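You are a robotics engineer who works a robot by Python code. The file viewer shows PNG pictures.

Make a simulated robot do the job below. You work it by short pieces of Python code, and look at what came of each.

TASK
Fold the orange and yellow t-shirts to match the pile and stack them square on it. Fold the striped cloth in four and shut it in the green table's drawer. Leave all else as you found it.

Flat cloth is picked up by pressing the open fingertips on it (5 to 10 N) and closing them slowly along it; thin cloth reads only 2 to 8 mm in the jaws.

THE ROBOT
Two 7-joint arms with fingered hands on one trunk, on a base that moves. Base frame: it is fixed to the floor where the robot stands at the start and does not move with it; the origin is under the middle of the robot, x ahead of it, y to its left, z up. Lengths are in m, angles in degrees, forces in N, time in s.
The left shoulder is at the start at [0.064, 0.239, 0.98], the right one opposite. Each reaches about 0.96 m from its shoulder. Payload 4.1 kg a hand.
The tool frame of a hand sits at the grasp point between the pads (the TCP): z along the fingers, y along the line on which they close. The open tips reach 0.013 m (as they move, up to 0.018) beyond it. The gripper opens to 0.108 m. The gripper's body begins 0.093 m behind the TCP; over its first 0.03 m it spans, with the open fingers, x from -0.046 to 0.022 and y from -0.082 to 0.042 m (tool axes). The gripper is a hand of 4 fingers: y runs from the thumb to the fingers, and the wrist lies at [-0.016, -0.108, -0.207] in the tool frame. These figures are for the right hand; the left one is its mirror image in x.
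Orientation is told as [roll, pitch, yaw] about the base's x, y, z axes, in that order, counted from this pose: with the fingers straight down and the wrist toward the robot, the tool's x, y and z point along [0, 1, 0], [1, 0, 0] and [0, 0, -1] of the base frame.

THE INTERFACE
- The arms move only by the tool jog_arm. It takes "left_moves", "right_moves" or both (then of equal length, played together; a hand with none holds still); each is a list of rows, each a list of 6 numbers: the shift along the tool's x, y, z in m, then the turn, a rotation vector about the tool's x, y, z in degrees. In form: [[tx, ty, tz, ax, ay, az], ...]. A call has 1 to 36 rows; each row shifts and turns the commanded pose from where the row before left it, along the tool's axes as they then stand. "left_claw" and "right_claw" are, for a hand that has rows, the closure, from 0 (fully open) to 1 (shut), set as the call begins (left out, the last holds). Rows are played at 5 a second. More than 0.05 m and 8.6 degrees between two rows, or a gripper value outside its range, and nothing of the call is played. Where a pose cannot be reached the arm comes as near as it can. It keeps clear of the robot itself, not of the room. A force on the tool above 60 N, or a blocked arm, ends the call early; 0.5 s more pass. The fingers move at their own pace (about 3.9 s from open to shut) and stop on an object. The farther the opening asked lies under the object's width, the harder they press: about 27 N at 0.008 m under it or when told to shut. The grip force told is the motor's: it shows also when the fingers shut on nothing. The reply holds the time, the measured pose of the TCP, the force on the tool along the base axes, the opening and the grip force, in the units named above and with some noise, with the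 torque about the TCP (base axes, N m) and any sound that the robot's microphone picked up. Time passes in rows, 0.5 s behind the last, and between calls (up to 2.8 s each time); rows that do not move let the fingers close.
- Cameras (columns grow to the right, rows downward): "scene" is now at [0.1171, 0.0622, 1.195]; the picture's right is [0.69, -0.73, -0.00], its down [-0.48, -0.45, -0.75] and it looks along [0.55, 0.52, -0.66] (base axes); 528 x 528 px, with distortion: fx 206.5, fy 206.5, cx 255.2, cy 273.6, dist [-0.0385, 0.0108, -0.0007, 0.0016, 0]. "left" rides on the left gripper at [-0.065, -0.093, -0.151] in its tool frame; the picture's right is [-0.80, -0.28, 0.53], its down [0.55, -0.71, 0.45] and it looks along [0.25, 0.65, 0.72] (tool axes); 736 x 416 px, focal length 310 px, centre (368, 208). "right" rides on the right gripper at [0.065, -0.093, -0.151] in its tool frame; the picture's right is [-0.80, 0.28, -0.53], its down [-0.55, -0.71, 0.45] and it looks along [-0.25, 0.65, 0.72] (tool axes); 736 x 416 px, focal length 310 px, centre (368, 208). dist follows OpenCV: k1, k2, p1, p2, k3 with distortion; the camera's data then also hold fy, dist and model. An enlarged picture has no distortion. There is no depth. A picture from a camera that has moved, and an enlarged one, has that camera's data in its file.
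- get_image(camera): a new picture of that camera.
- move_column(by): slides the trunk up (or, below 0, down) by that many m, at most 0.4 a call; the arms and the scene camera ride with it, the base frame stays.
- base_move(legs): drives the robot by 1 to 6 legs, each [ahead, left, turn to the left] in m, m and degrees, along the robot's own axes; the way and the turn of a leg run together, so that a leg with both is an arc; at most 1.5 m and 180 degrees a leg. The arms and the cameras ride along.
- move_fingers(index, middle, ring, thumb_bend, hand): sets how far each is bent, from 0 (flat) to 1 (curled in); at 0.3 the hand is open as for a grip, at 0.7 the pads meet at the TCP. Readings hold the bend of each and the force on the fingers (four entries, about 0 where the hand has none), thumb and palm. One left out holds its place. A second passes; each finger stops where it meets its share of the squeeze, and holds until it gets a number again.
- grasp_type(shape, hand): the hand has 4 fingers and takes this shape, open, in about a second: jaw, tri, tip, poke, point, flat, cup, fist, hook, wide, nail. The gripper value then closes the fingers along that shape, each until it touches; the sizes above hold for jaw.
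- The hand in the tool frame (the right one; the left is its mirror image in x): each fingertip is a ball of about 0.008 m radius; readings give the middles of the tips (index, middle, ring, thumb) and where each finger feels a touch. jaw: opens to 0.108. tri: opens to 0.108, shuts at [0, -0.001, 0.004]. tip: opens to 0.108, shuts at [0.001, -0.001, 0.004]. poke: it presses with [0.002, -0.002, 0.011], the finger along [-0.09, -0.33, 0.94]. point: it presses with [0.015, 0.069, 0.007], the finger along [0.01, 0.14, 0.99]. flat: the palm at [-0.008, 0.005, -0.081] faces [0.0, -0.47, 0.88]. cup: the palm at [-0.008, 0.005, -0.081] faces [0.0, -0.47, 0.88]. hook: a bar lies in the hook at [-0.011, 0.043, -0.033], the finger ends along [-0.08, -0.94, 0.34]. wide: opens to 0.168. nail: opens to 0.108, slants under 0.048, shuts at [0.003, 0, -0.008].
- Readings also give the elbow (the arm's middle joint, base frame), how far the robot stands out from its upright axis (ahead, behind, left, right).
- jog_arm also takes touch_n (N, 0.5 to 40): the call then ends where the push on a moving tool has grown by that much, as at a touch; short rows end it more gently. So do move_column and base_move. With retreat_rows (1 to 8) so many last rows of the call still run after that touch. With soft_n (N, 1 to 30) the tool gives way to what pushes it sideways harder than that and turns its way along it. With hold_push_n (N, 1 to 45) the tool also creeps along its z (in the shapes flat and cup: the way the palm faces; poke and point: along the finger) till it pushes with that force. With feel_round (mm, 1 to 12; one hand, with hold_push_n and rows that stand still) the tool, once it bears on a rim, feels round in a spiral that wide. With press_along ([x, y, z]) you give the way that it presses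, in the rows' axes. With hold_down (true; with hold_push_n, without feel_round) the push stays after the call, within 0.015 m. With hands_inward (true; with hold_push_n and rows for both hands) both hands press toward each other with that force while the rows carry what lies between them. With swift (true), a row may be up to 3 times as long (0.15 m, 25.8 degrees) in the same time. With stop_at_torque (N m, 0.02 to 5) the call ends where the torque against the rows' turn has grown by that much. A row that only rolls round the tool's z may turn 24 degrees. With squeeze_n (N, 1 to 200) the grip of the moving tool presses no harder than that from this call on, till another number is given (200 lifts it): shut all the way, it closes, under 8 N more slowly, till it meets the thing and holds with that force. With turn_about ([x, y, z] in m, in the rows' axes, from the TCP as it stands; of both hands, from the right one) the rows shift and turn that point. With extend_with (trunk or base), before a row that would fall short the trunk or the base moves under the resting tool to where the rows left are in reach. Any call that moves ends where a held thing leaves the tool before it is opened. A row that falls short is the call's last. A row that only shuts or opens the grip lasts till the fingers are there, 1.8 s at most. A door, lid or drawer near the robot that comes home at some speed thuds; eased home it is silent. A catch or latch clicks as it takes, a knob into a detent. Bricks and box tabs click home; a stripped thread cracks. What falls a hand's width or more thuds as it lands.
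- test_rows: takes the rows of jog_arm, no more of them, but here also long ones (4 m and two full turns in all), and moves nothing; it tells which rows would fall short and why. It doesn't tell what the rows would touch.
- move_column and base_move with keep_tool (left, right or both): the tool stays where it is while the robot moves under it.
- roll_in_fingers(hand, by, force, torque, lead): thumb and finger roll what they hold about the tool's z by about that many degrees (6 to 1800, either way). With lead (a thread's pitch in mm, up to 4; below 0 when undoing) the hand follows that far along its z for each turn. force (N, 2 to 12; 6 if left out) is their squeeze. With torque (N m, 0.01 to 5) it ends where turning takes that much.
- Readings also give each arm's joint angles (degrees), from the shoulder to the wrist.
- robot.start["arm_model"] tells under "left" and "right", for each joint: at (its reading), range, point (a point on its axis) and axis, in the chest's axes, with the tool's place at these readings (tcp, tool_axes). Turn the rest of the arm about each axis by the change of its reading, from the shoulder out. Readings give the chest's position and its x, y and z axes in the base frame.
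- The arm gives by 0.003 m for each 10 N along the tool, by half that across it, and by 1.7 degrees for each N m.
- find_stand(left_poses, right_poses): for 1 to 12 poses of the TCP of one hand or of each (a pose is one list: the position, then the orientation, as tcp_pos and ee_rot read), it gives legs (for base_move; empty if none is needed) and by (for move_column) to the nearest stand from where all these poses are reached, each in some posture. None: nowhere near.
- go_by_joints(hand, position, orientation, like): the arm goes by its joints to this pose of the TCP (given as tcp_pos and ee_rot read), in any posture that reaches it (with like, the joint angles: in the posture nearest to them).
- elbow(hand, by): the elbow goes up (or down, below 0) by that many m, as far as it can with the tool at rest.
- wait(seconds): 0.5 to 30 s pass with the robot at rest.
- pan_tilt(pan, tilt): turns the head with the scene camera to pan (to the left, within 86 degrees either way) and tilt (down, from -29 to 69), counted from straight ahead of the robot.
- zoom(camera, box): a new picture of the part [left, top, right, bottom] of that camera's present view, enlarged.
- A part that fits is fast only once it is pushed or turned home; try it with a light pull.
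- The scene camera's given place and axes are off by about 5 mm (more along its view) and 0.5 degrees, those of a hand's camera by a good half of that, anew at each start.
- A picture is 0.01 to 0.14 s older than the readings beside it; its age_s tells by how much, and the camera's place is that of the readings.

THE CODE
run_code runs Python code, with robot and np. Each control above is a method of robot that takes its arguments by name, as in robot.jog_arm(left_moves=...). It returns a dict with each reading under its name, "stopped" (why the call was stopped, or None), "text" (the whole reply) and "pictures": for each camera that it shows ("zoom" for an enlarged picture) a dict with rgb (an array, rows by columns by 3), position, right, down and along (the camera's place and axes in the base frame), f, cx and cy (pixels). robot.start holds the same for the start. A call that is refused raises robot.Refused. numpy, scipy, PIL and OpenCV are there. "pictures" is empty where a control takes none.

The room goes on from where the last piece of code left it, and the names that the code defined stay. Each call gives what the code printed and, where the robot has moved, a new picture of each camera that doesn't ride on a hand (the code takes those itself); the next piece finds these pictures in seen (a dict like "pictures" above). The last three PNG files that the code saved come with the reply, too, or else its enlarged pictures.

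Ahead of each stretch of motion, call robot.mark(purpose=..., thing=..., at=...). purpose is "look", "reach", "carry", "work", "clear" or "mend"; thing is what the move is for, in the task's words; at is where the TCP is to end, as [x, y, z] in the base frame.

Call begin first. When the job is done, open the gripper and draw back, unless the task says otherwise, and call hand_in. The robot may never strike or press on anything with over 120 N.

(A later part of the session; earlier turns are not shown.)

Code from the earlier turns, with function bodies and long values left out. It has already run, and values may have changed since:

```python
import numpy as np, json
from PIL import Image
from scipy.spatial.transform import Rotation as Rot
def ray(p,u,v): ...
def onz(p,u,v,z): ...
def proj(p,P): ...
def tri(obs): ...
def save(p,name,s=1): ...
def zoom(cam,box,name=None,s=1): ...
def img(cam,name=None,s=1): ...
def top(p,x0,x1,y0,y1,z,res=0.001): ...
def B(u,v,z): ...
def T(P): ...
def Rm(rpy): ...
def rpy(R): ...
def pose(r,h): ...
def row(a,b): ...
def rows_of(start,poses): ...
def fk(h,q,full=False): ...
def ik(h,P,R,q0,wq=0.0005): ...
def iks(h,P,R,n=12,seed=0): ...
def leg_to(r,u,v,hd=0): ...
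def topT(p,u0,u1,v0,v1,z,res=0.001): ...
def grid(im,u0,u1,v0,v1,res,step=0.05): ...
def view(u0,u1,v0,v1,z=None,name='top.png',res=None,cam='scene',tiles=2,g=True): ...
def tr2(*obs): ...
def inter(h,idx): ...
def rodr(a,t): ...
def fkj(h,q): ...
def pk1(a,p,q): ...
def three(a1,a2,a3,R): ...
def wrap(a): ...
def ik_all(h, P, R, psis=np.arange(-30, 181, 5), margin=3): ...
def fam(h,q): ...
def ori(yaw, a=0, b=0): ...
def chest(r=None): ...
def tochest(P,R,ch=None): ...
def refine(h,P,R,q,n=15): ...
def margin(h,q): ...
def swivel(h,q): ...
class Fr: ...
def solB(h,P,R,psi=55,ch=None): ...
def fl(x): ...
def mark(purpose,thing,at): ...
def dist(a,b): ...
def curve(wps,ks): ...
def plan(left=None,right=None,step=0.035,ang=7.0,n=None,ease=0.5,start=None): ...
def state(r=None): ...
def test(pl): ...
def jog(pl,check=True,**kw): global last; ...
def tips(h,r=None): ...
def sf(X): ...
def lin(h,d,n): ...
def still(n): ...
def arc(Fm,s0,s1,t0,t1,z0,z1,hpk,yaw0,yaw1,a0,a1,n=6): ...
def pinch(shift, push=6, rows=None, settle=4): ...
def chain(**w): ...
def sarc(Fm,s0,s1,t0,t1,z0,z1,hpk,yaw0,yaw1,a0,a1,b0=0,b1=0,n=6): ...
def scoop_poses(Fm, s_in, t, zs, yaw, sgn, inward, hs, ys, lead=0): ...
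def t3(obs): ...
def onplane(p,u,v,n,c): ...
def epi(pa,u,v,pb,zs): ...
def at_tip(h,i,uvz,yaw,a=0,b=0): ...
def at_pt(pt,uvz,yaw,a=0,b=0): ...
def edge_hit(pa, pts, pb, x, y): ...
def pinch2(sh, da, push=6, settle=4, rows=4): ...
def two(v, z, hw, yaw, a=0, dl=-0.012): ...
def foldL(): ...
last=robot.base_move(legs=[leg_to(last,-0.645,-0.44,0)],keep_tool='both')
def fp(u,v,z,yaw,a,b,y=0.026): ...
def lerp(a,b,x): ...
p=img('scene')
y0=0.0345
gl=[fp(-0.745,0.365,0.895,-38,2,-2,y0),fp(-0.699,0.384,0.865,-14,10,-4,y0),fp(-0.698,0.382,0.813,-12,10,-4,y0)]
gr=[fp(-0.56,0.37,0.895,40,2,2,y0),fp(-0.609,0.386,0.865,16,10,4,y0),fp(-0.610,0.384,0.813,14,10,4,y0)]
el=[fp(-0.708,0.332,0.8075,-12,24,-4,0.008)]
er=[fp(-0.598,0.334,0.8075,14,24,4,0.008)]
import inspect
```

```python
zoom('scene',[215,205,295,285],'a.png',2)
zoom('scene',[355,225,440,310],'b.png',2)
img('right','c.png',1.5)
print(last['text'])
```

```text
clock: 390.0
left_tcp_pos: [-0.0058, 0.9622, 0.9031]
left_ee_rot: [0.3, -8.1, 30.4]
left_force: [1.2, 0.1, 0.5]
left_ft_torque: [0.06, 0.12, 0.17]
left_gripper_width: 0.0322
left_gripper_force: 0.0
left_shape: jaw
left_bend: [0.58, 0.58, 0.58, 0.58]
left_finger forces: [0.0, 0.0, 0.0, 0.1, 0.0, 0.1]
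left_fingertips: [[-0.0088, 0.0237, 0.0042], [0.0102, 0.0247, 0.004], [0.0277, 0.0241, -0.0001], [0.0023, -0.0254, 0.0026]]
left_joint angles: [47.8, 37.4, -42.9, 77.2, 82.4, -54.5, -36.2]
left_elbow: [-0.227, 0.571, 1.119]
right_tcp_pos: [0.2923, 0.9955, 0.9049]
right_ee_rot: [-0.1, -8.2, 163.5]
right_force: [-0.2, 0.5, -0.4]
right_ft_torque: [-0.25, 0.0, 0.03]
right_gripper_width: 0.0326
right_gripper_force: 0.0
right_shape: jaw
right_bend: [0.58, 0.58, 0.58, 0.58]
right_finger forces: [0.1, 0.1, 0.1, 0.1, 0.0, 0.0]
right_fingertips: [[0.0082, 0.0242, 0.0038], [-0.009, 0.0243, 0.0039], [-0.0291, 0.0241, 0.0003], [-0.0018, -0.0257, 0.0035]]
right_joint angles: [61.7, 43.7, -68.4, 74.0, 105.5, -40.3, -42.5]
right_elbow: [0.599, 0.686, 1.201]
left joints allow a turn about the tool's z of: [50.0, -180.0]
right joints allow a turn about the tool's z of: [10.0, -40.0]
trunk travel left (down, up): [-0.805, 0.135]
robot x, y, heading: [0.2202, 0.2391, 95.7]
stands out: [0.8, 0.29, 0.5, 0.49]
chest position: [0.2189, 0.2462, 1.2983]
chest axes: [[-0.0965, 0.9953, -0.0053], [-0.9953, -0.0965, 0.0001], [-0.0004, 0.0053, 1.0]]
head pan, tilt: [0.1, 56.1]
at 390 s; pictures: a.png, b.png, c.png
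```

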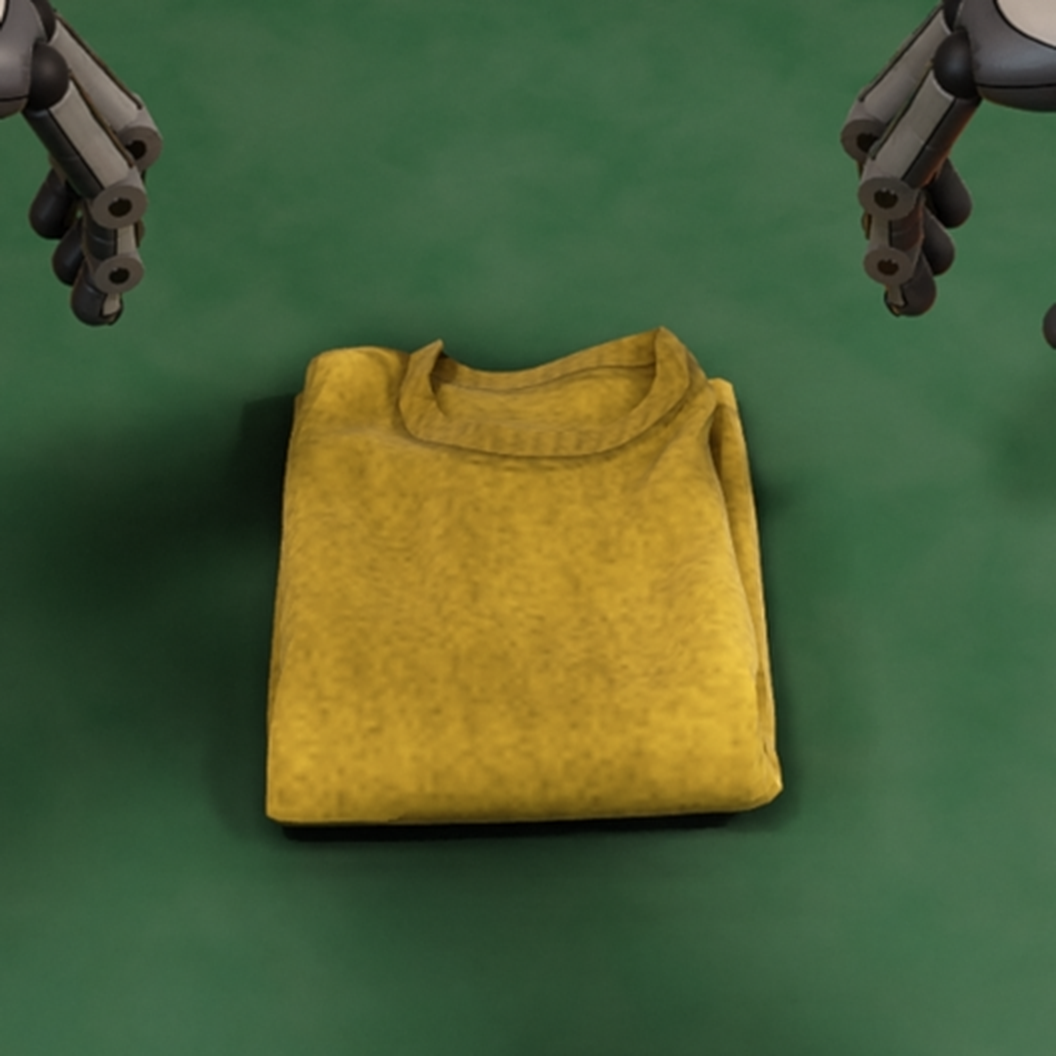

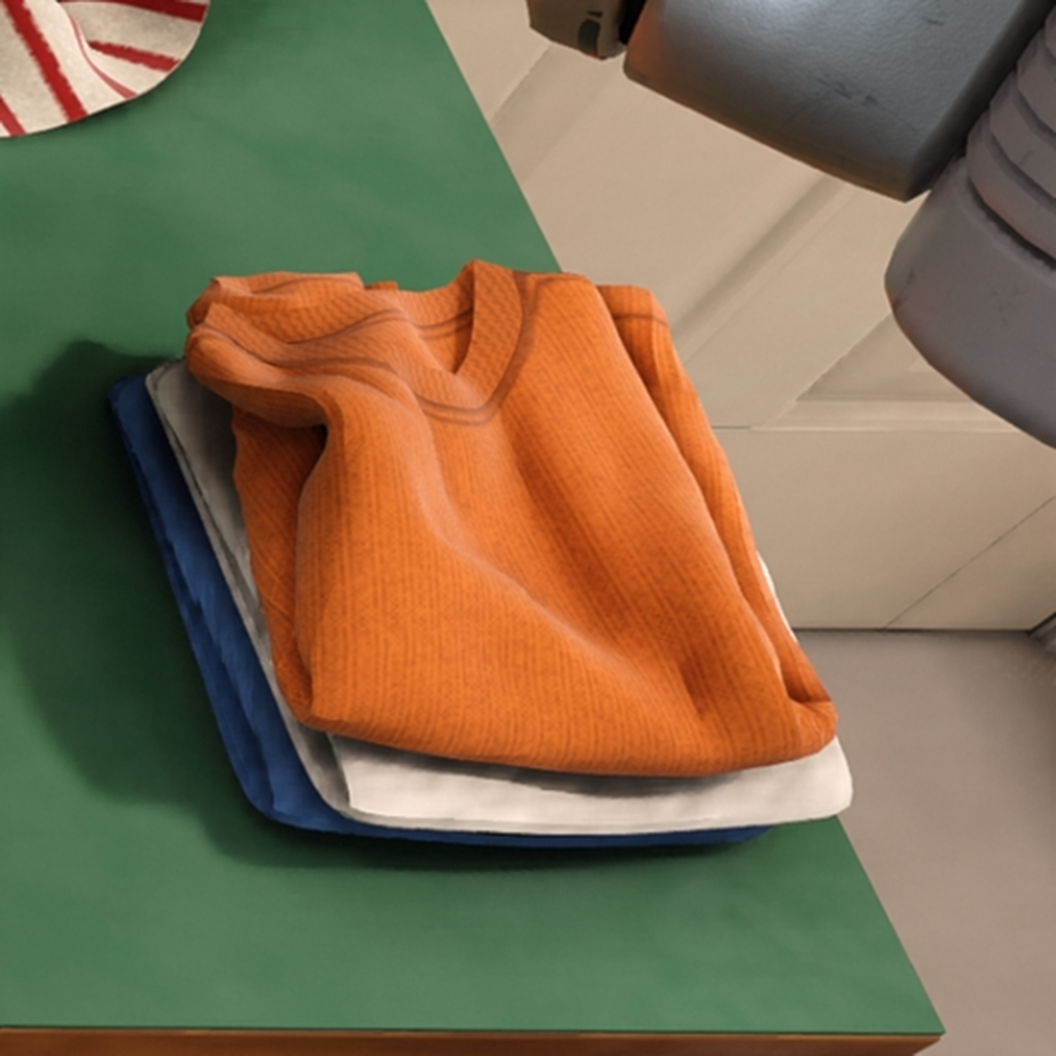

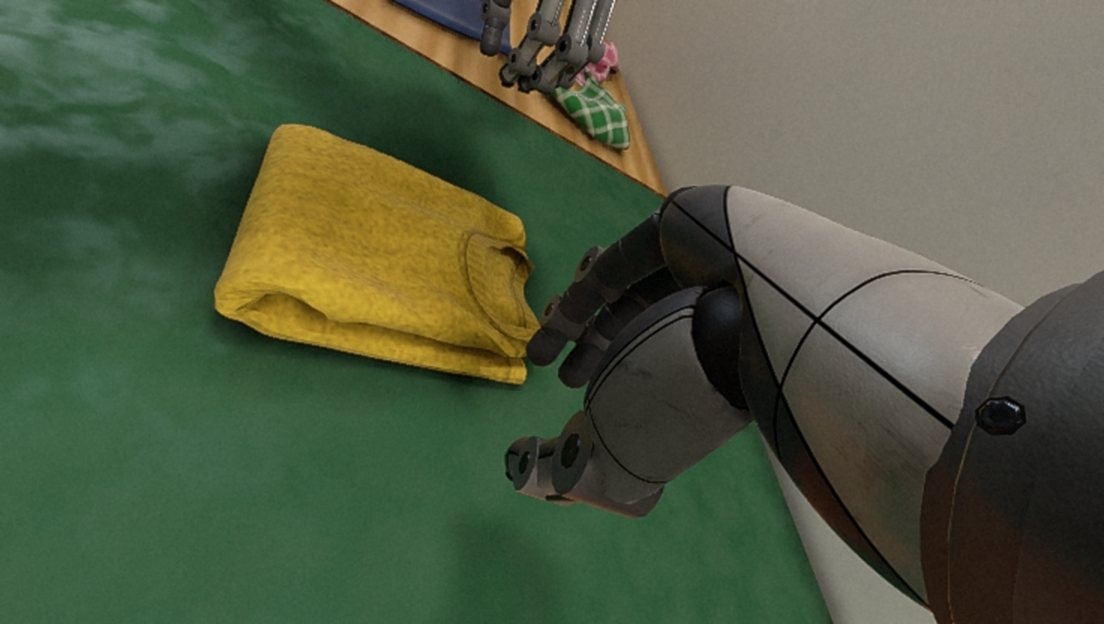

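```python
mark('reach','yellow t-shirt',gr[-1])
last=robot.base_move(legs=[leg_to(last,-0.645,-0.395)])
state()
print([T(p[0]).round(3) for p in gl],[T(p[0]).round(3) for p in gr])
print(chain(left=gl+el,right=gr+er))
pl=plan(left=gl[:2],right=gr[:2])
jog(pl,left_claw=0.51,right_claw=0.51)
print(tips('left').round(4),tips('right').round(4))
img('left','l.png',1.5);img('right','r.png',1.5);zoom('scene',[205,195,305,295],'a.png',2)
```

```text
L uvz [-0.7978  0.3463  0.9039] yaw -65 a -8 F [0.4, -0.4, -0.4] w 0.0322 gf 0.0 ff [0.0, 0.0, 0.0, 0.0, 0.0, 0.0] q [48, 38, -43, 77, 82, -54, -36]
R uvz [-0.4977  0.3496  0.9055] yaw 68 a -8 F [-1.9, 1.7, -0.1] w 0.0326 gf 0.1 ff [0.0, 0.0, 0.0, 0.0, 0.1, 0.1] q [62, 44, -68, 74, 106, -41, -43]
t 391.6 stopped None {} chest z 1.2983
[array([-0.766,  0.338,  0.9  ]), array([-0.707,  0.352,  0.875]), array([-0.705,  0.35 ,  0.823])] [array([-0.538,  0.344,  0.9  ]), array([-0.6  ,  0.354,  0.875]), array([-0.602,  0.352,  0.823])]
4 rows: ok
True
10 rows: ok
L uvz [-0.7075  0.3532  0.8743] yaw -14 a 10 F [0.7, -2.1, -0.5] w 0.0506 gf 0.1 ff [0.0, 0.0, 0.0, 0.1, 0.0, 0.1] q [51, 20, -50, 72, 37, -68, 39]
R uvz [-0.5997  0.3546  0.8737] yaw 16 a 10 F [-0.9, 0.5, -0.9] w 0.0518 gf 0.0 ff [0.1, 0.0, 0.1, 0.0, 0.1, 0.0] q [68, 28, -83, 73, 56, -50, 55]
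t 394.8 stopped None {"left joints allow a turn about the tool's z of": [60.0, -20.0], "right joints allow a turn about the tool's z of": [30.0, -50.0]} chest z 1.2991
[[-0.6906  0.3831  0.8651]
 [-0.7087  0.3874  0.862 ]
 [-0.7263  0.3933  0.8661]
 [-0.719   0.3196  0.8773]] [[-0.6174  0.3841  0.8644]
 [-0.5995  0.3887  0.863 ]
 [-0.5819  0.3944  0.8653]
 [-0.5881  0.3228  0.8757]]
at 395 s; pictures: scene, l.png, r.png, a.png
```

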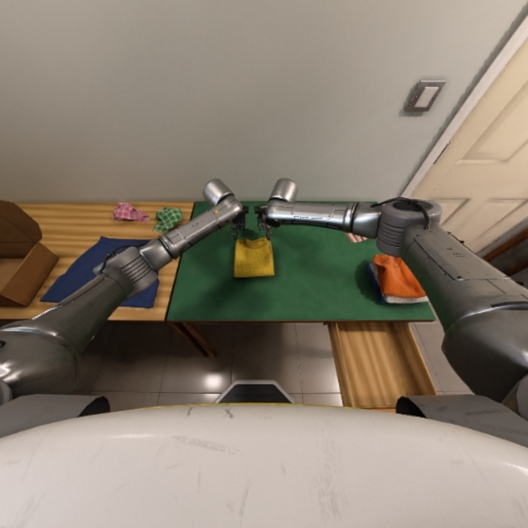

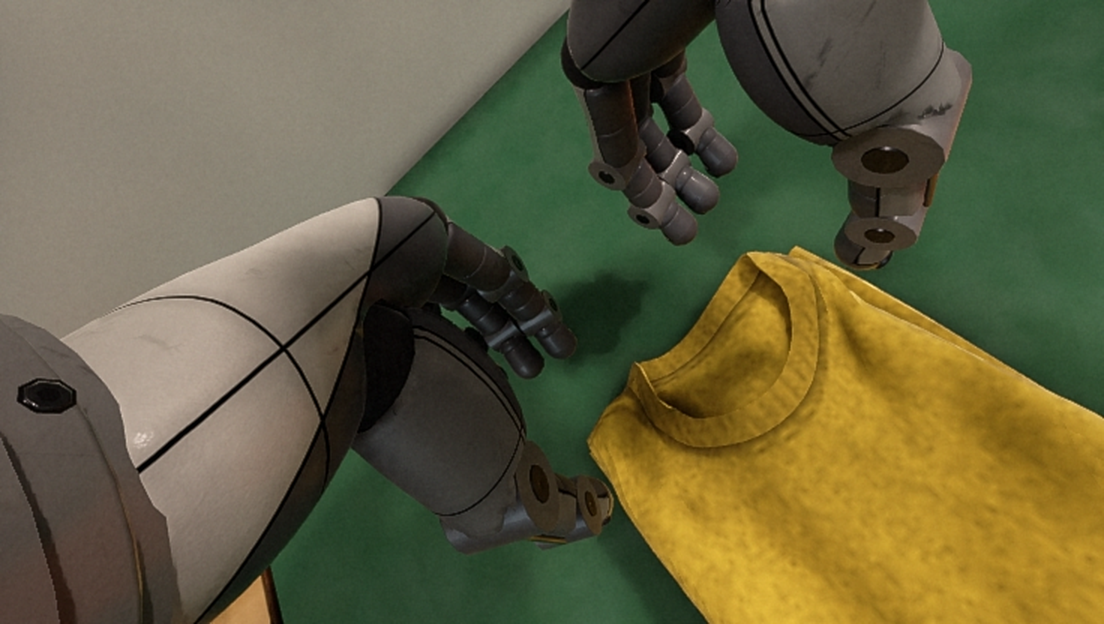

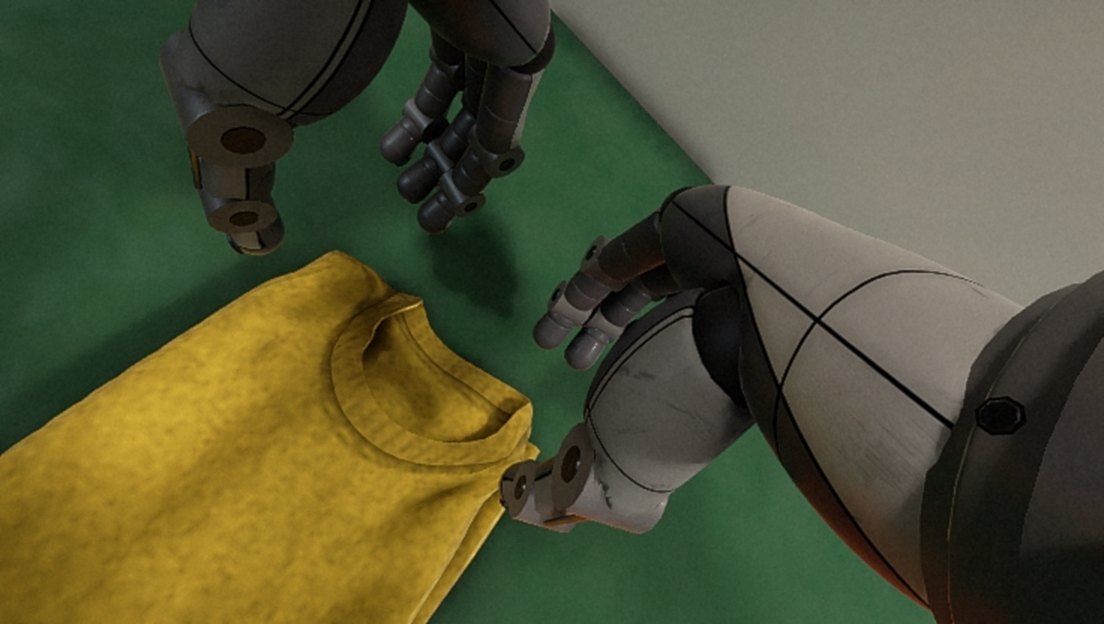

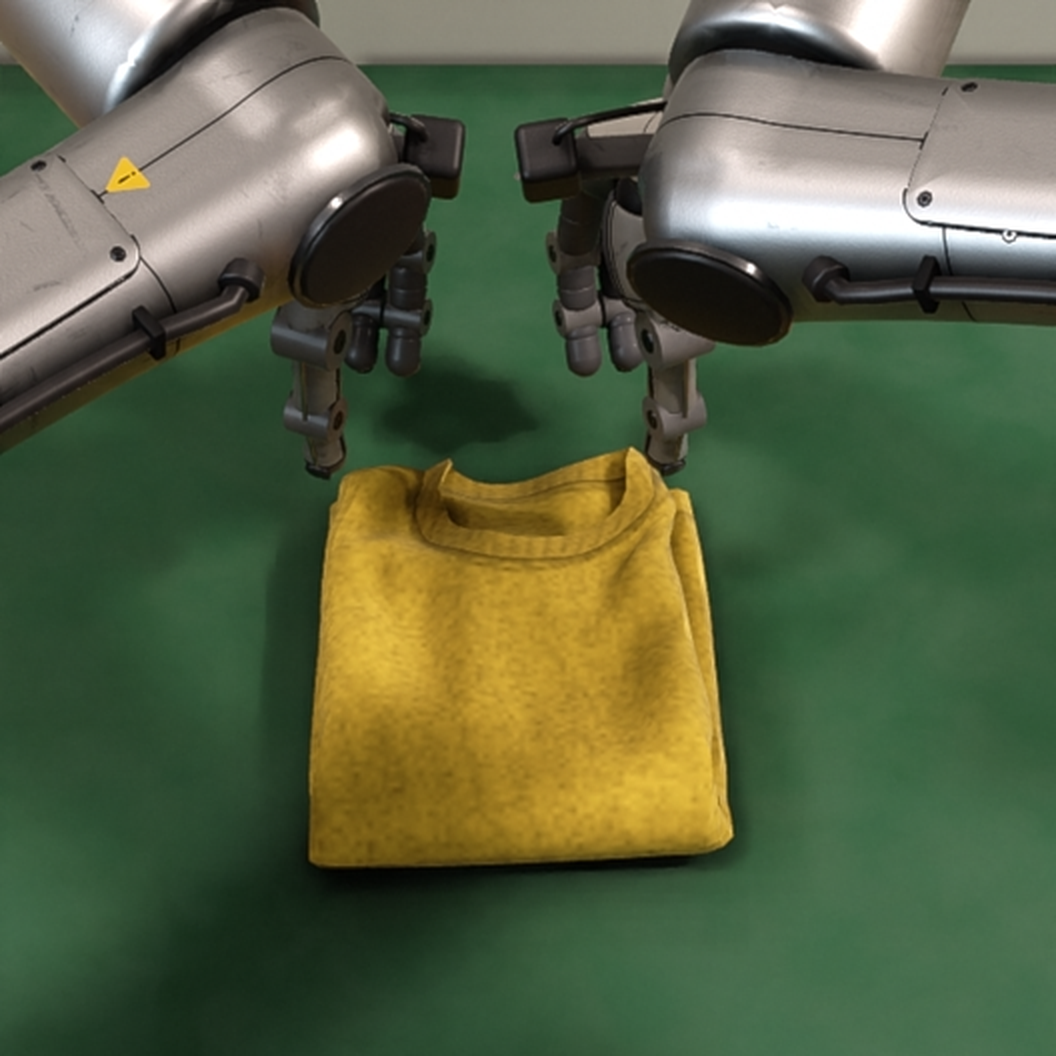

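```python
pL=img('left');pR=img('right')
for nm,a,b in [('Lsh',(588,440),(335,252)),('Rlow',(795,247),(540,452)),('neckL',(637,363),(422,298)),('neckR',(752,252),(532,402))]:
    print(nm,t3([(pL,a[0]/1.5,a[1]/1.5),(pR,b[0]/1.5,b[1]/1.5)]))
print(T(el[0][0]).round(4),T(er[0][0]).round(4))
def tipsat(p,h): return np.array([T(p[0]+p[1]@np.array(t)) for t in last[h+'_fingertips']]).round(4)
print(tipsat(gl[-1],'left'),tipsat(gr[-1],'right'))
from PIL import ImageDraw
def overlay(p,pts,name,s=1.5):
    im=Image.fromarray(p['rgb']).resize((int(p['rgb'].shape[1]*s),int(p['rgb'].shape[0]*s)),Image.LANCZOS);d=ImageDraw.Draw(im)
    for i,q in enumerate(proj(p,[B(*x) for x in pts])*s):
        d.ellipse([q[0]-4,q[1]-4,q[0]+4,q[1]+4],outline=(0,255,255),width=2);d.text((q[0]+6,q[1]-6),str(i),fill=(255,255,255))
    im.save(name)
z=zoom('scene',[225,225,285,285])
tl=tipsat(gl[-1],'left');tr_=tipsat(gr[-1],'right')
pts=[(t[0],t[1],0.80) for t in list(tl[:3])+list(tr_[:3])]+[(tl[3,0],tl[3,1],0.835),(tr_[3,0],tr_[3,1],0.835)]
overlay(z,pts,'a.png',2);overlay(pL,pts,'l.png');overlay(pR,pts,'r.png')
```

```text
Lsh (array([-0.7157,  0.3542,  0.8261]), array([0.0021, 0.0021]))
Rlow (array([-0.5727,  0.364 ,  0.8016]), array([0.0025, 0.0025]))
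neckL (array([-0.6725,  0.3652,  0.8314]), array([0.0034, 0.0034]))
neckR (array([-0.6012,  0.3623,  0.8429]), array([0.0034, 0.0034]))
[-0.7095  0.3265  0.8144] [-0.5964  0.3286  0.8144]
[[-0.6893  0.38    0.8138]
 [-0.7075  0.3837  0.8106]
 [-0.7254  0.389   0.8148]
 [-0.7156  0.3156  0.8259]] [[-0.6184  0.3818  0.8136]
 [-0.6003  0.3859  0.8122]
 [-0.5826  0.3909  0.8145]
 [-0.5911  0.3196  0.8249]]
at 395 s; pictures: a.png, l.png, r.png
```

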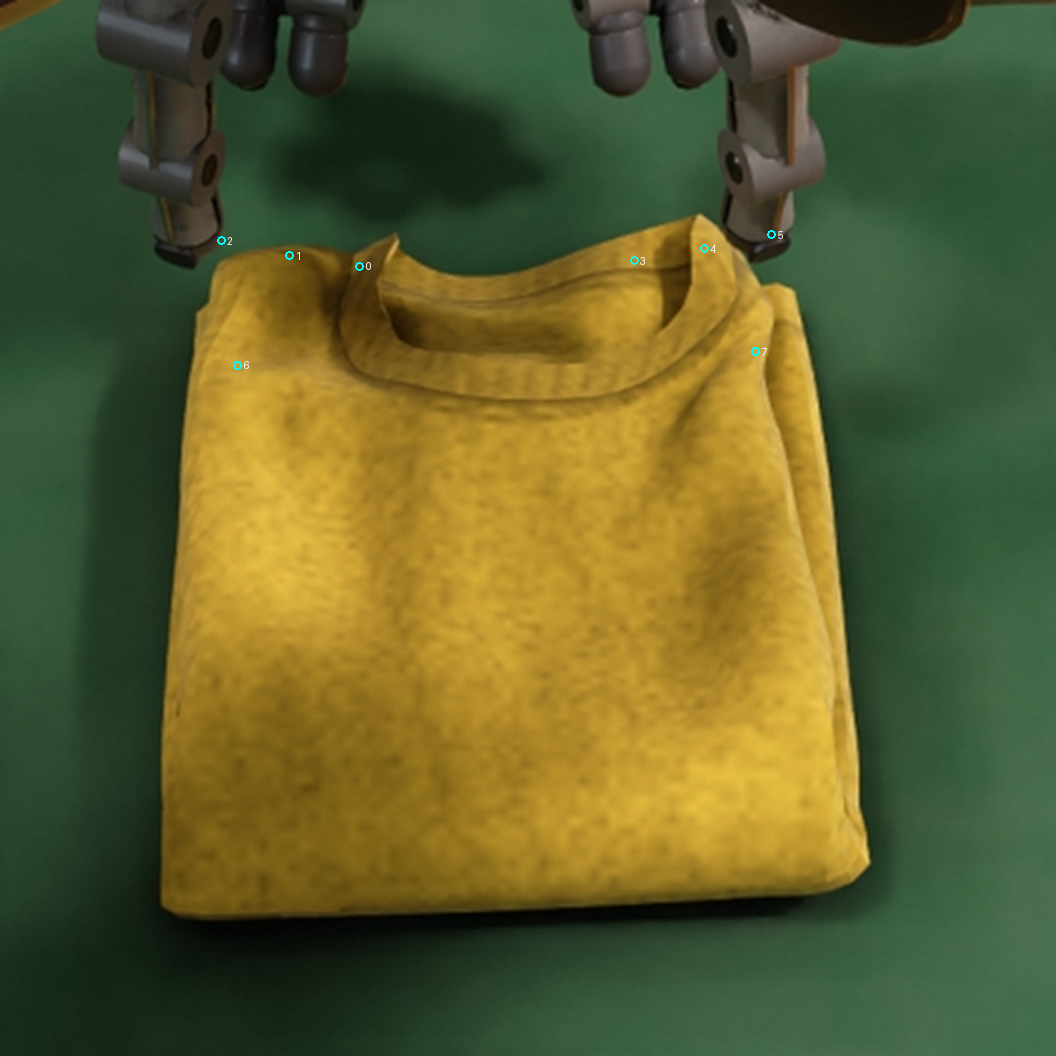

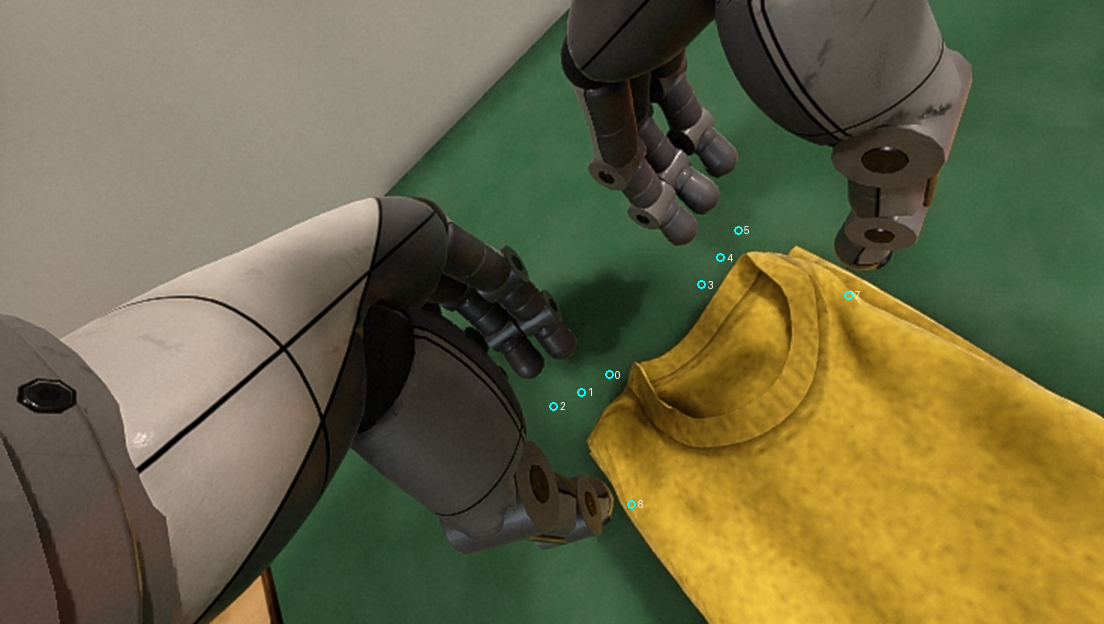

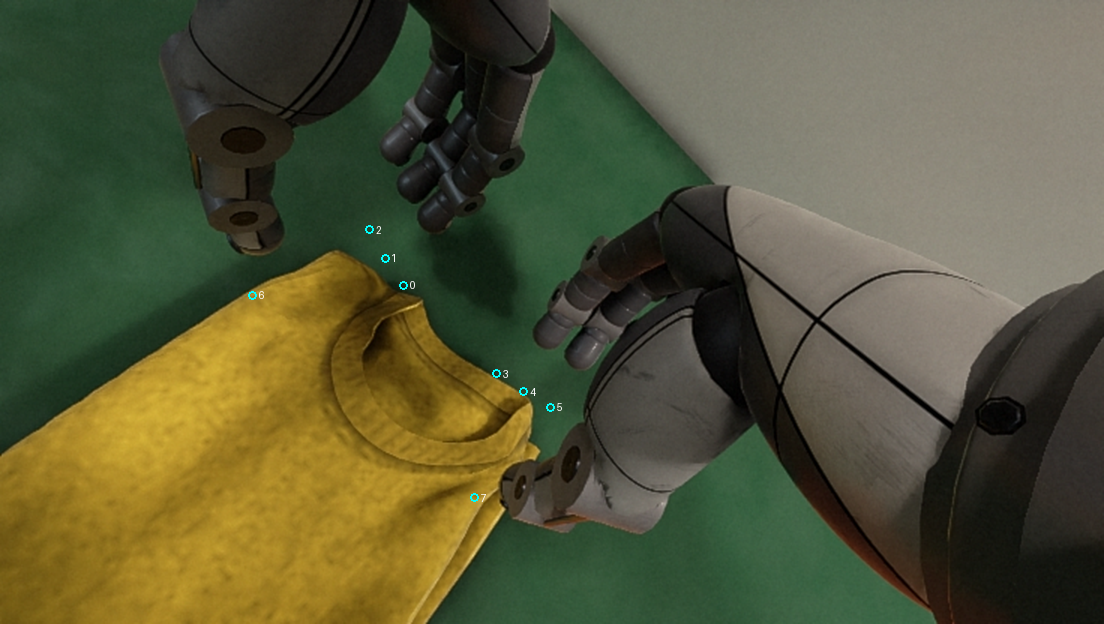

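```python
y0=0.0345
gl2=[fp(-0.694,0.384,0.845,-12,10,-7,y0),fp(-0.694,0.382,0.811,-12,10,-7,y0)]
gr2=[fp(-0.619,0.386,0.845,14,10,7,y0),fp(-0.619,0.384,0.811,14,10,7,y0)]
print(tipsat(gl2[-1],'left'),tipsat(gr2[-1],'right'))
# camera spacing
for pl_,pr_ in ((pose(last,'left'),pose(last,'right')),(gl2[-1],gr2[-1])):
    print(T(pl_[0]+pl_[1]@np.array([-0.065,-0.093,-0.151])).round(3),T(pr_[0]+pr_[1]@np.array([0.065,-0.093,-0.151])).round(3))
pl=plan(left=gl2,right=gr2,step=0.015)
test(pl)
```

```text
[[-0.6853  0.3801  0.8122]
 [-0.7034  0.3836  0.8081]
 [-0.7215  0.3887  0.8113]
 [-0.7116  0.3156  0.8237]] [[-0.6274  0.3819  0.8121]
 [-0.6093  0.3858  0.8097]
 [-0.5915  0.3907  0.8111]
 [-0.6001  0.3196  0.8228]]
[-0.67   0.278  1.043] [-0.634  0.278  1.043]
[-0.67   0.277  0.992] [-0.64   0.278  0.992]
5 rows: ok
at 395 s; pictures: scene
```

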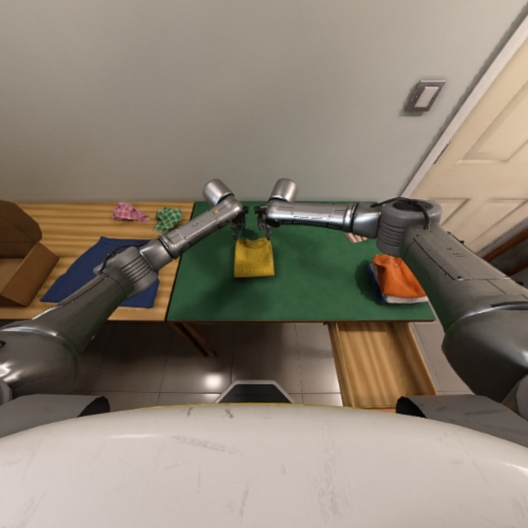

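```python
gl2=[fp(-0.694,0.384,0.845,-12,10,-9,y0),fp(-0.694,0.382,0.812,-12,10,-9,y0)]
gr2=[fp(-0.619,0.386,0.845,14,10,9,y0),fp(-0.619,0.384,0.812,14,10,9,y0)]
mark('reach','yellow t-shirt',gr2[-1])
jog(plan(left=gl2,right=gr2,step=0.015))
jog({'left_moves':still(4),'right_moves':still(4)},check=False,hold_push_n=6)
print(tips('left').round(4),tips('right').round(4))
img('left','l.png',1.5);img('right','r.png',1.5);zoom('scene',[215,205,295,285],'a.png',2)
```

```text
5 rows: ok
L uvz [-0.7013  0.3495  0.8226] yaw -12 a 10 F [-0.1, 0.0, -0.6] w 0.0506 gf 0.1 ff [0.1, 0.0, 0.0, 0.1, 0.0, 0.0] q [48, 18, -49, 66, 37, -61, 39]
R uvz [-0.6106  0.352   0.8224] yaw 14 a 10 F [-1.6, -0.1, 0.8] w 0.0518 gf 0.0 ff [0.0, 0.0, 0.0, 0.0, 0.0, 0.0] q [64, 25, -83, 66, 57, -44, 55]
t 396.2 stopped None {"left joints allow a turn about the tool's z of": [50.0, -20.0], "right joints allow a turn about the tool's z of": [30.0, -20.0]} chest z 1.2982
L uvz [-0.7006  0.3494  0.8187] yaw -12 a 9 F [1.0, 0.7, 6.0] w 0.0509 gf 0.1 ff [0.0, 6.4, 0.1, 0.0, 0.0, 0.0] q [47, 17, -49, 66, 36, -60, 39]
R uvz [-0.6112  0.3525  0.8196] yaw 14 a 10 F [-1.9, 1.5, 6.6] w 0.0528 gf 0.1 ff [0.1, 4.6, 0.1, 0.0, 0.0, 0.0] q [64, 24, -83, 65, 56, -43, 55]
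t 397.6 stopped None {'left_mean force': [0.85, 0.54, 3.87], 'left_touch': [None, [0.0145, 0.0323, 0.0125], None, None], 'right_mean force': [-1.68, 0.36, 4.35], 'right_touch': [None, [-0.014, 0.0318, 0.0124], None, None], "left joints allow a turn about the tool's z of": [50.0, -20.0], "right joints allow a turn about the tool's z of": [30.0, -20.0]} chest z 1.2982
[[-0.6843  0.38    0.8107]
 [-0.7027  0.3835  0.808 ]
 [-0.7204  0.3886  0.8087]
 [-0.7108  0.3154  0.821 ]] [[-0.6283  0.3825  0.8113]
 [-0.6104  0.3864  0.8083]
 [-0.5925  0.3913  0.809 ]
 [-0.6009  0.3196  0.8223]]
at 398 s; pictures: scene, l.png, r.png, a.png
```

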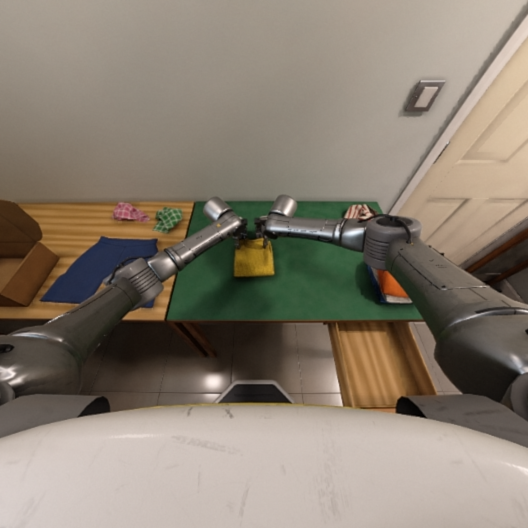

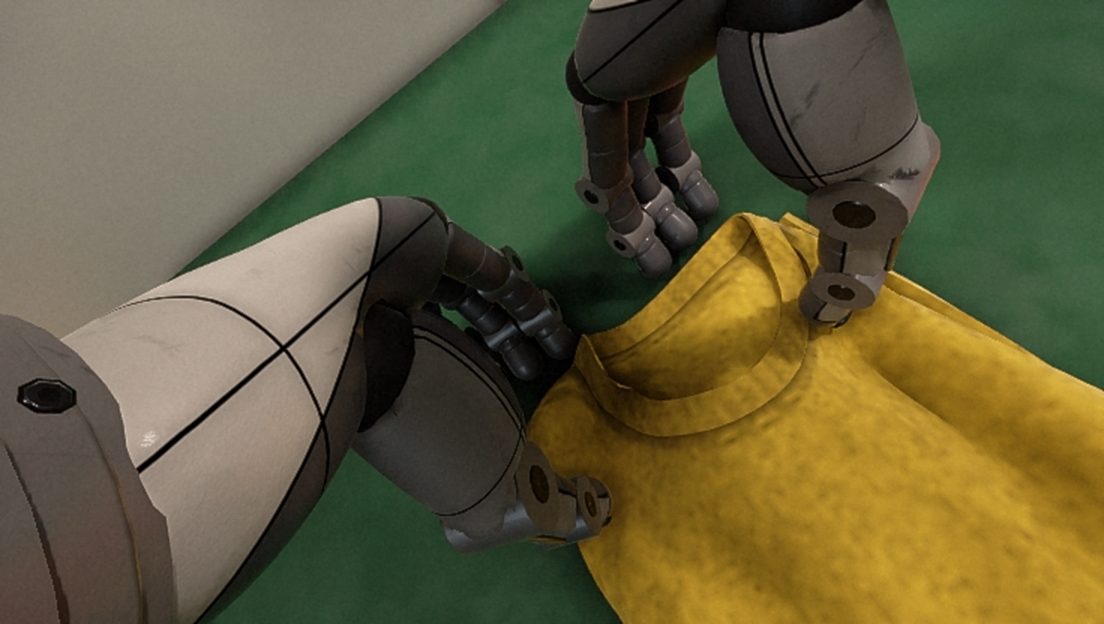

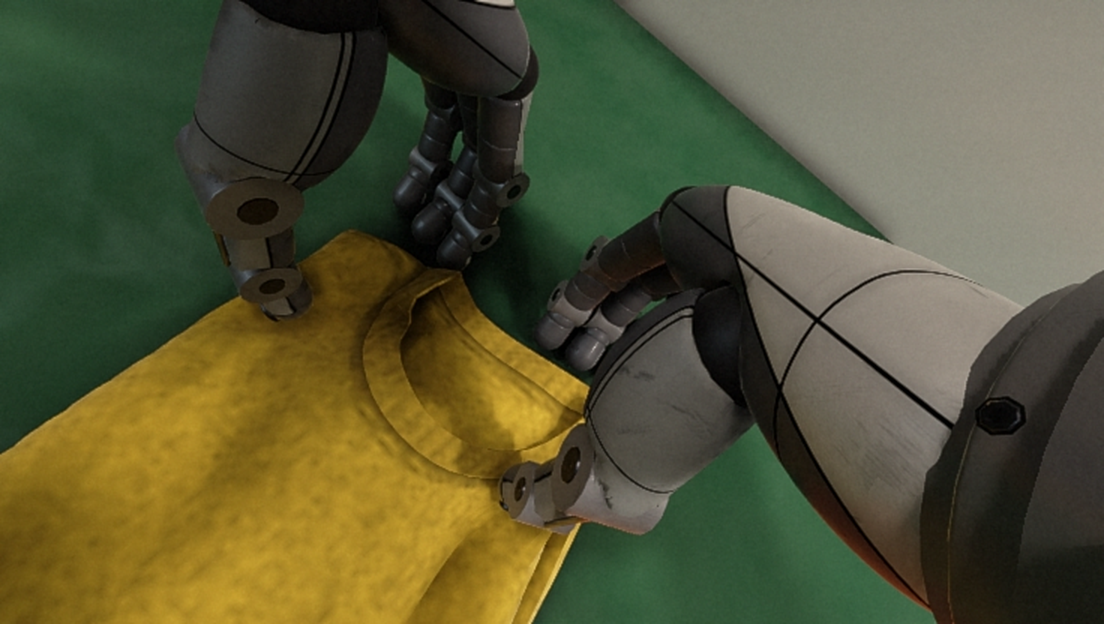

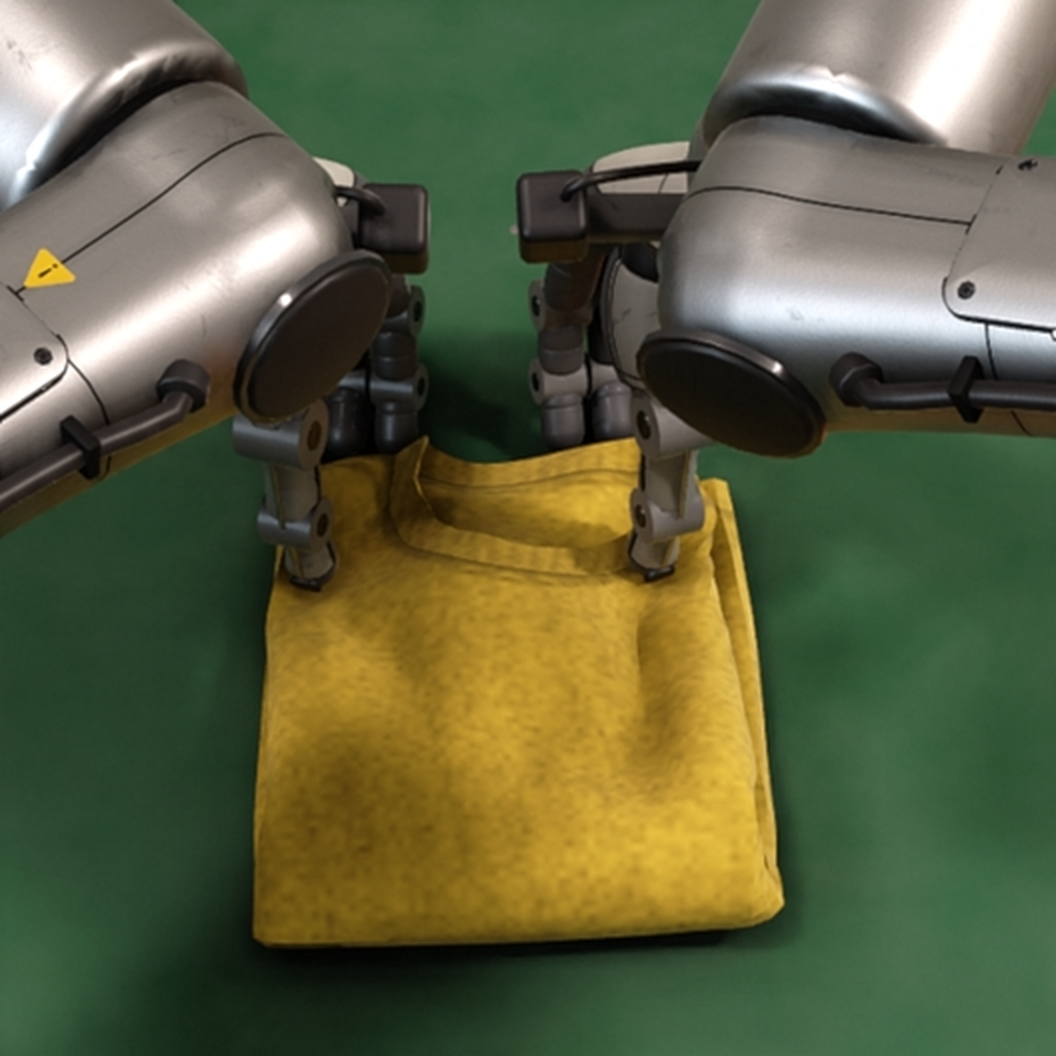

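```python
def tilt_rows(h,da,n,pt=(0,0.0345,0.004)):
    P,R=pose(last,h);pt=np.array(pt);X=P+R@pt;out=[]
    for k in range(1,n+1):
        Rk=R@Rot.from_euler('x',da*k/n,degrees=True).as_matrix();out.append((X-Rk@pt,Rk))
    return rows_of((P,R),out)
mark('work','yellow t-shirt',pose(last,'right'))
jog({h+'_moves':tilt_rows(h,-5,3)+still(2) for h in ('left','right')},check=False,hold_push_n=7)
print(tips('left').round(4),tips('right').round(4))
img('left','l.png',1.5);img('right','r.png',1.5)
```

```text
L uvz [-0.701   0.3474  0.8173] yaw -11 a 5 F [-0.5, -0.6, 6.0] w 0.0528 gf 0.0 ff [0.0, 5.2, 0.0, 0.1, 0.0, 0.0] q [44, 18, -48, 69, 30, -57, 43]
R uvz [-0.611   0.3506  0.8179] yaw 14 a 5 F [-1.1, 0.5, 5.6] w 0.0523 gf 0.1 ff [0.2, 3.6, 0.1, 0.0, 0.0, 0.1] q [61, 26, -82, 69, 45, -41, 63]
t 399.3 stopped None {'left_mean force': [-0.18, -0.45, 6.79], 'left_touch': [None, [0.0144, 0.0331, 0.0127], None, None], 'right_mean force': [-0.92, 0.46, 5.84], 'right_touch': [None, [-0.014, 0.0315, 0.0124], None, None], "left joints allow a turn about the tool's z of": [60.0, -20.0], "right joints allow a turn about the tool's z of": [30.0, -20.0]} chest z 1.2982
[[-0.6852  0.3789  0.812 ]
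 [-0.7026  0.3813  0.8089]
 [-0.7214  0.3869  0.8099]
 [-0.7108  0.3137  0.8177]] [[-0.628   0.3815  0.8124]
 [-0.61    0.3853  0.8093]
 [-0.5921  0.39    0.8101]
 [-0.6001  0.3185  0.8175]]
at 399 s; pictures: scene, l.png, r.png
```

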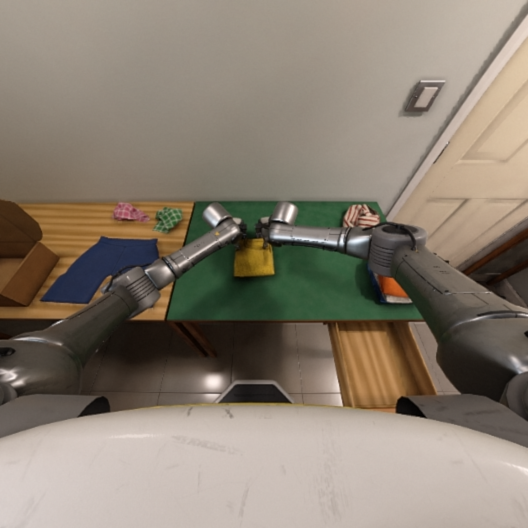

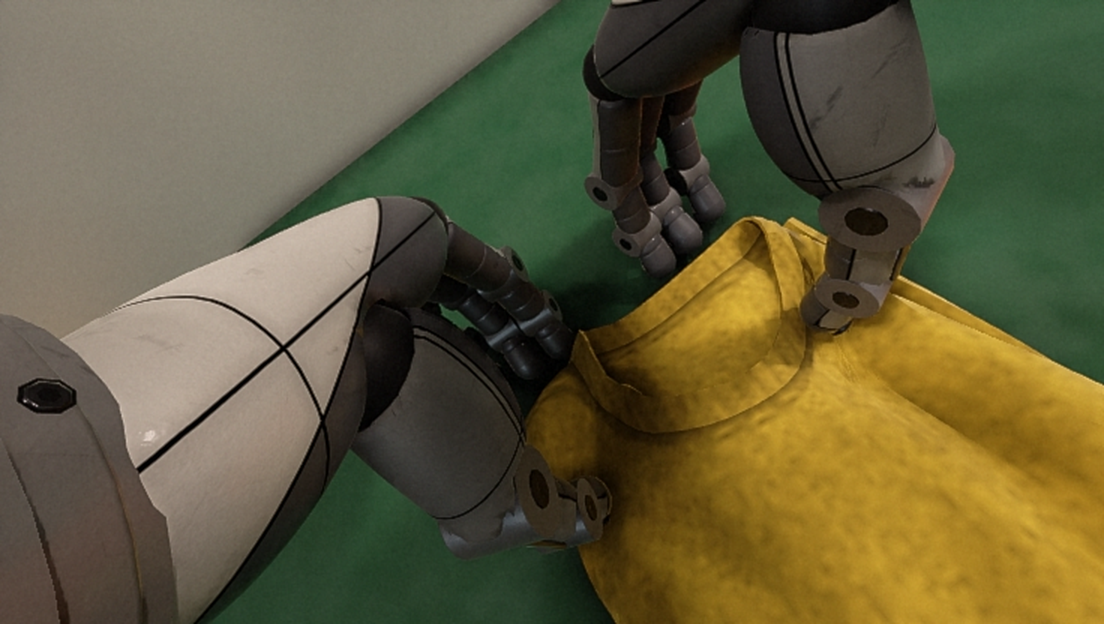

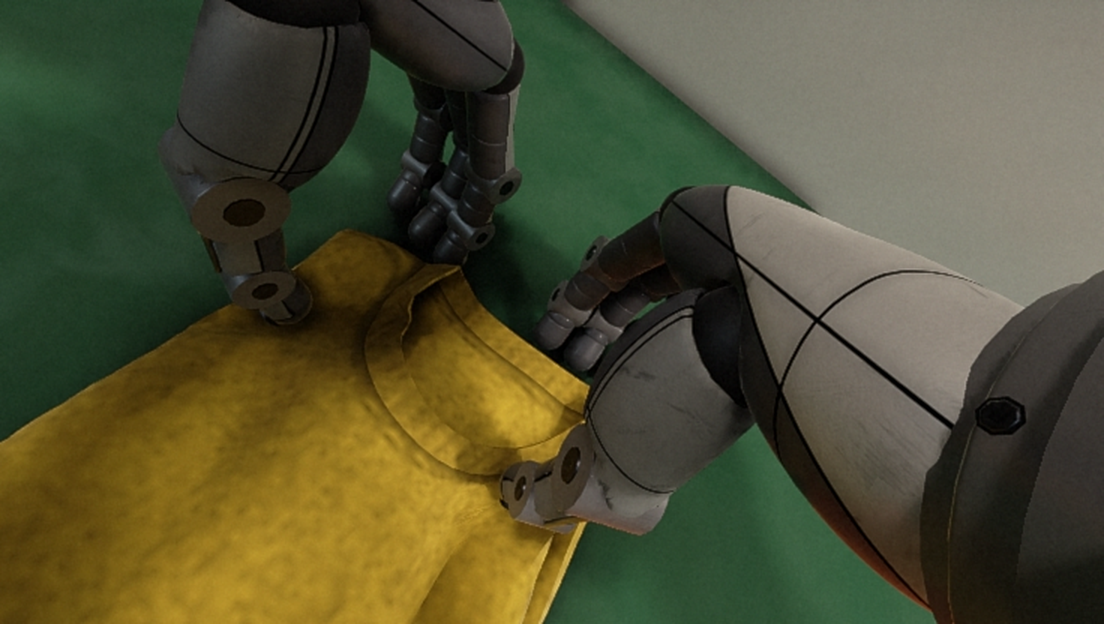

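```python
jog({h+'_moves':tilt_rows(h,-2.2,2)+still(1) for h in ('left','right')},check=False,hold_push_n=7)
print(tips('left')[[1,3]].round(4),tips('right')[[1,3]].round(4))
n=8;das=[0,0.2,0.4,0.6,0.9,1.3,1.8,2.3]
rows=[[0,-0.0235/n,0,d,0,0] for d in das]+still(4)
jog({'left_moves':rows,'right_moves':rows},check=False,hold_push_n=7,left_claw=1,right_claw=1)
print(tips('left').round(4),tips('right').round(4))
img('left','l.png',1.5);img('right','r.png',1.5);zoom('scene',[215,205,295,285],'a.png',2)
```

```text
L uvz [-0.7008  0.3468  0.8162] yaw -11 a 3 F [-1.5, -1.5, 8.0] w 0.0526 gf 0.2 ff [0.0, 1.5, 0.0, 0.1, 0.0, 0.0] q [43, 18, -48, 70, 28, -56, 44]
R uvz [-0.6112  0.3502  0.8176] yaw 13 a 3 F [-0.1, 2.1, 8.8] w 0.0533 gf 0.0 ff [0.1, 0.0, 0.0, 0.1, 0.0, 0.0] q [59, 26, -82, 70, 41, -41, 65]
t 400.4 stopped None {'left_touch': [None, [0.0135, 0.035, 0.0134], None, None], "left joints allow a turn about the tool's z of": [60.0, -20.0], "right joints allow a turn about the tool's z of": [30.0, -20.0]} chest z 1.2983
[[-0.7037  0.3822  0.809 ]
 [-0.7097  0.3132  0.8146]] [[-0.611   0.386   0.8093]
 [-0.6005  0.318   0.8161]]
L uvz [-0.7042  0.3236  0.8156] yaw -12 a 10 F [0.3, -2.1, 7.9] w 0.0 gf 26.7 ff [0.0, 1.2, 0.1, 0.0, 0.1, 0.0] q [44, 19, -48, 72, 35, -62, 41]
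R uvz [-0.6062  0.327   0.8177] yaw 14 a 10 F [-0.8, -0.2, 6.8] w 0.0 gf 27.4 ff [0.0, 0.1, 0.0, 0.0, 0.1, 0.0] q [61, 27, -82, 72, 52, -45, 60]
t 403.3 stopped None {'left_mean force': [0.91, 0.45, 6.36], 'left_touch': [None, [0.0153, 0.0024, 0.0144], None, None], 'right_mean force': [-1.37, 1.0, 5.91], "left joints allow a turn about the tool's z of": [60.0, -30.0], "right joints allow a turn about the tool's z of": [30.0, -20.0]} chest z 1.2983
[[-0.6954  0.3245  0.8125]
 [-0.712   0.3305  0.8086]
 [-0.7308  0.3293  0.8114]
 [-0.7062  0.3119  0.8146]] [[-0.6162  0.3275  0.8147]
 [-0.5983  0.3333  0.811 ]
 [-0.5796  0.334   0.8128]
 [-0.604   0.3143  0.8159]]
at 404 s; pictures: scene, l.png, r.png, a.png
```

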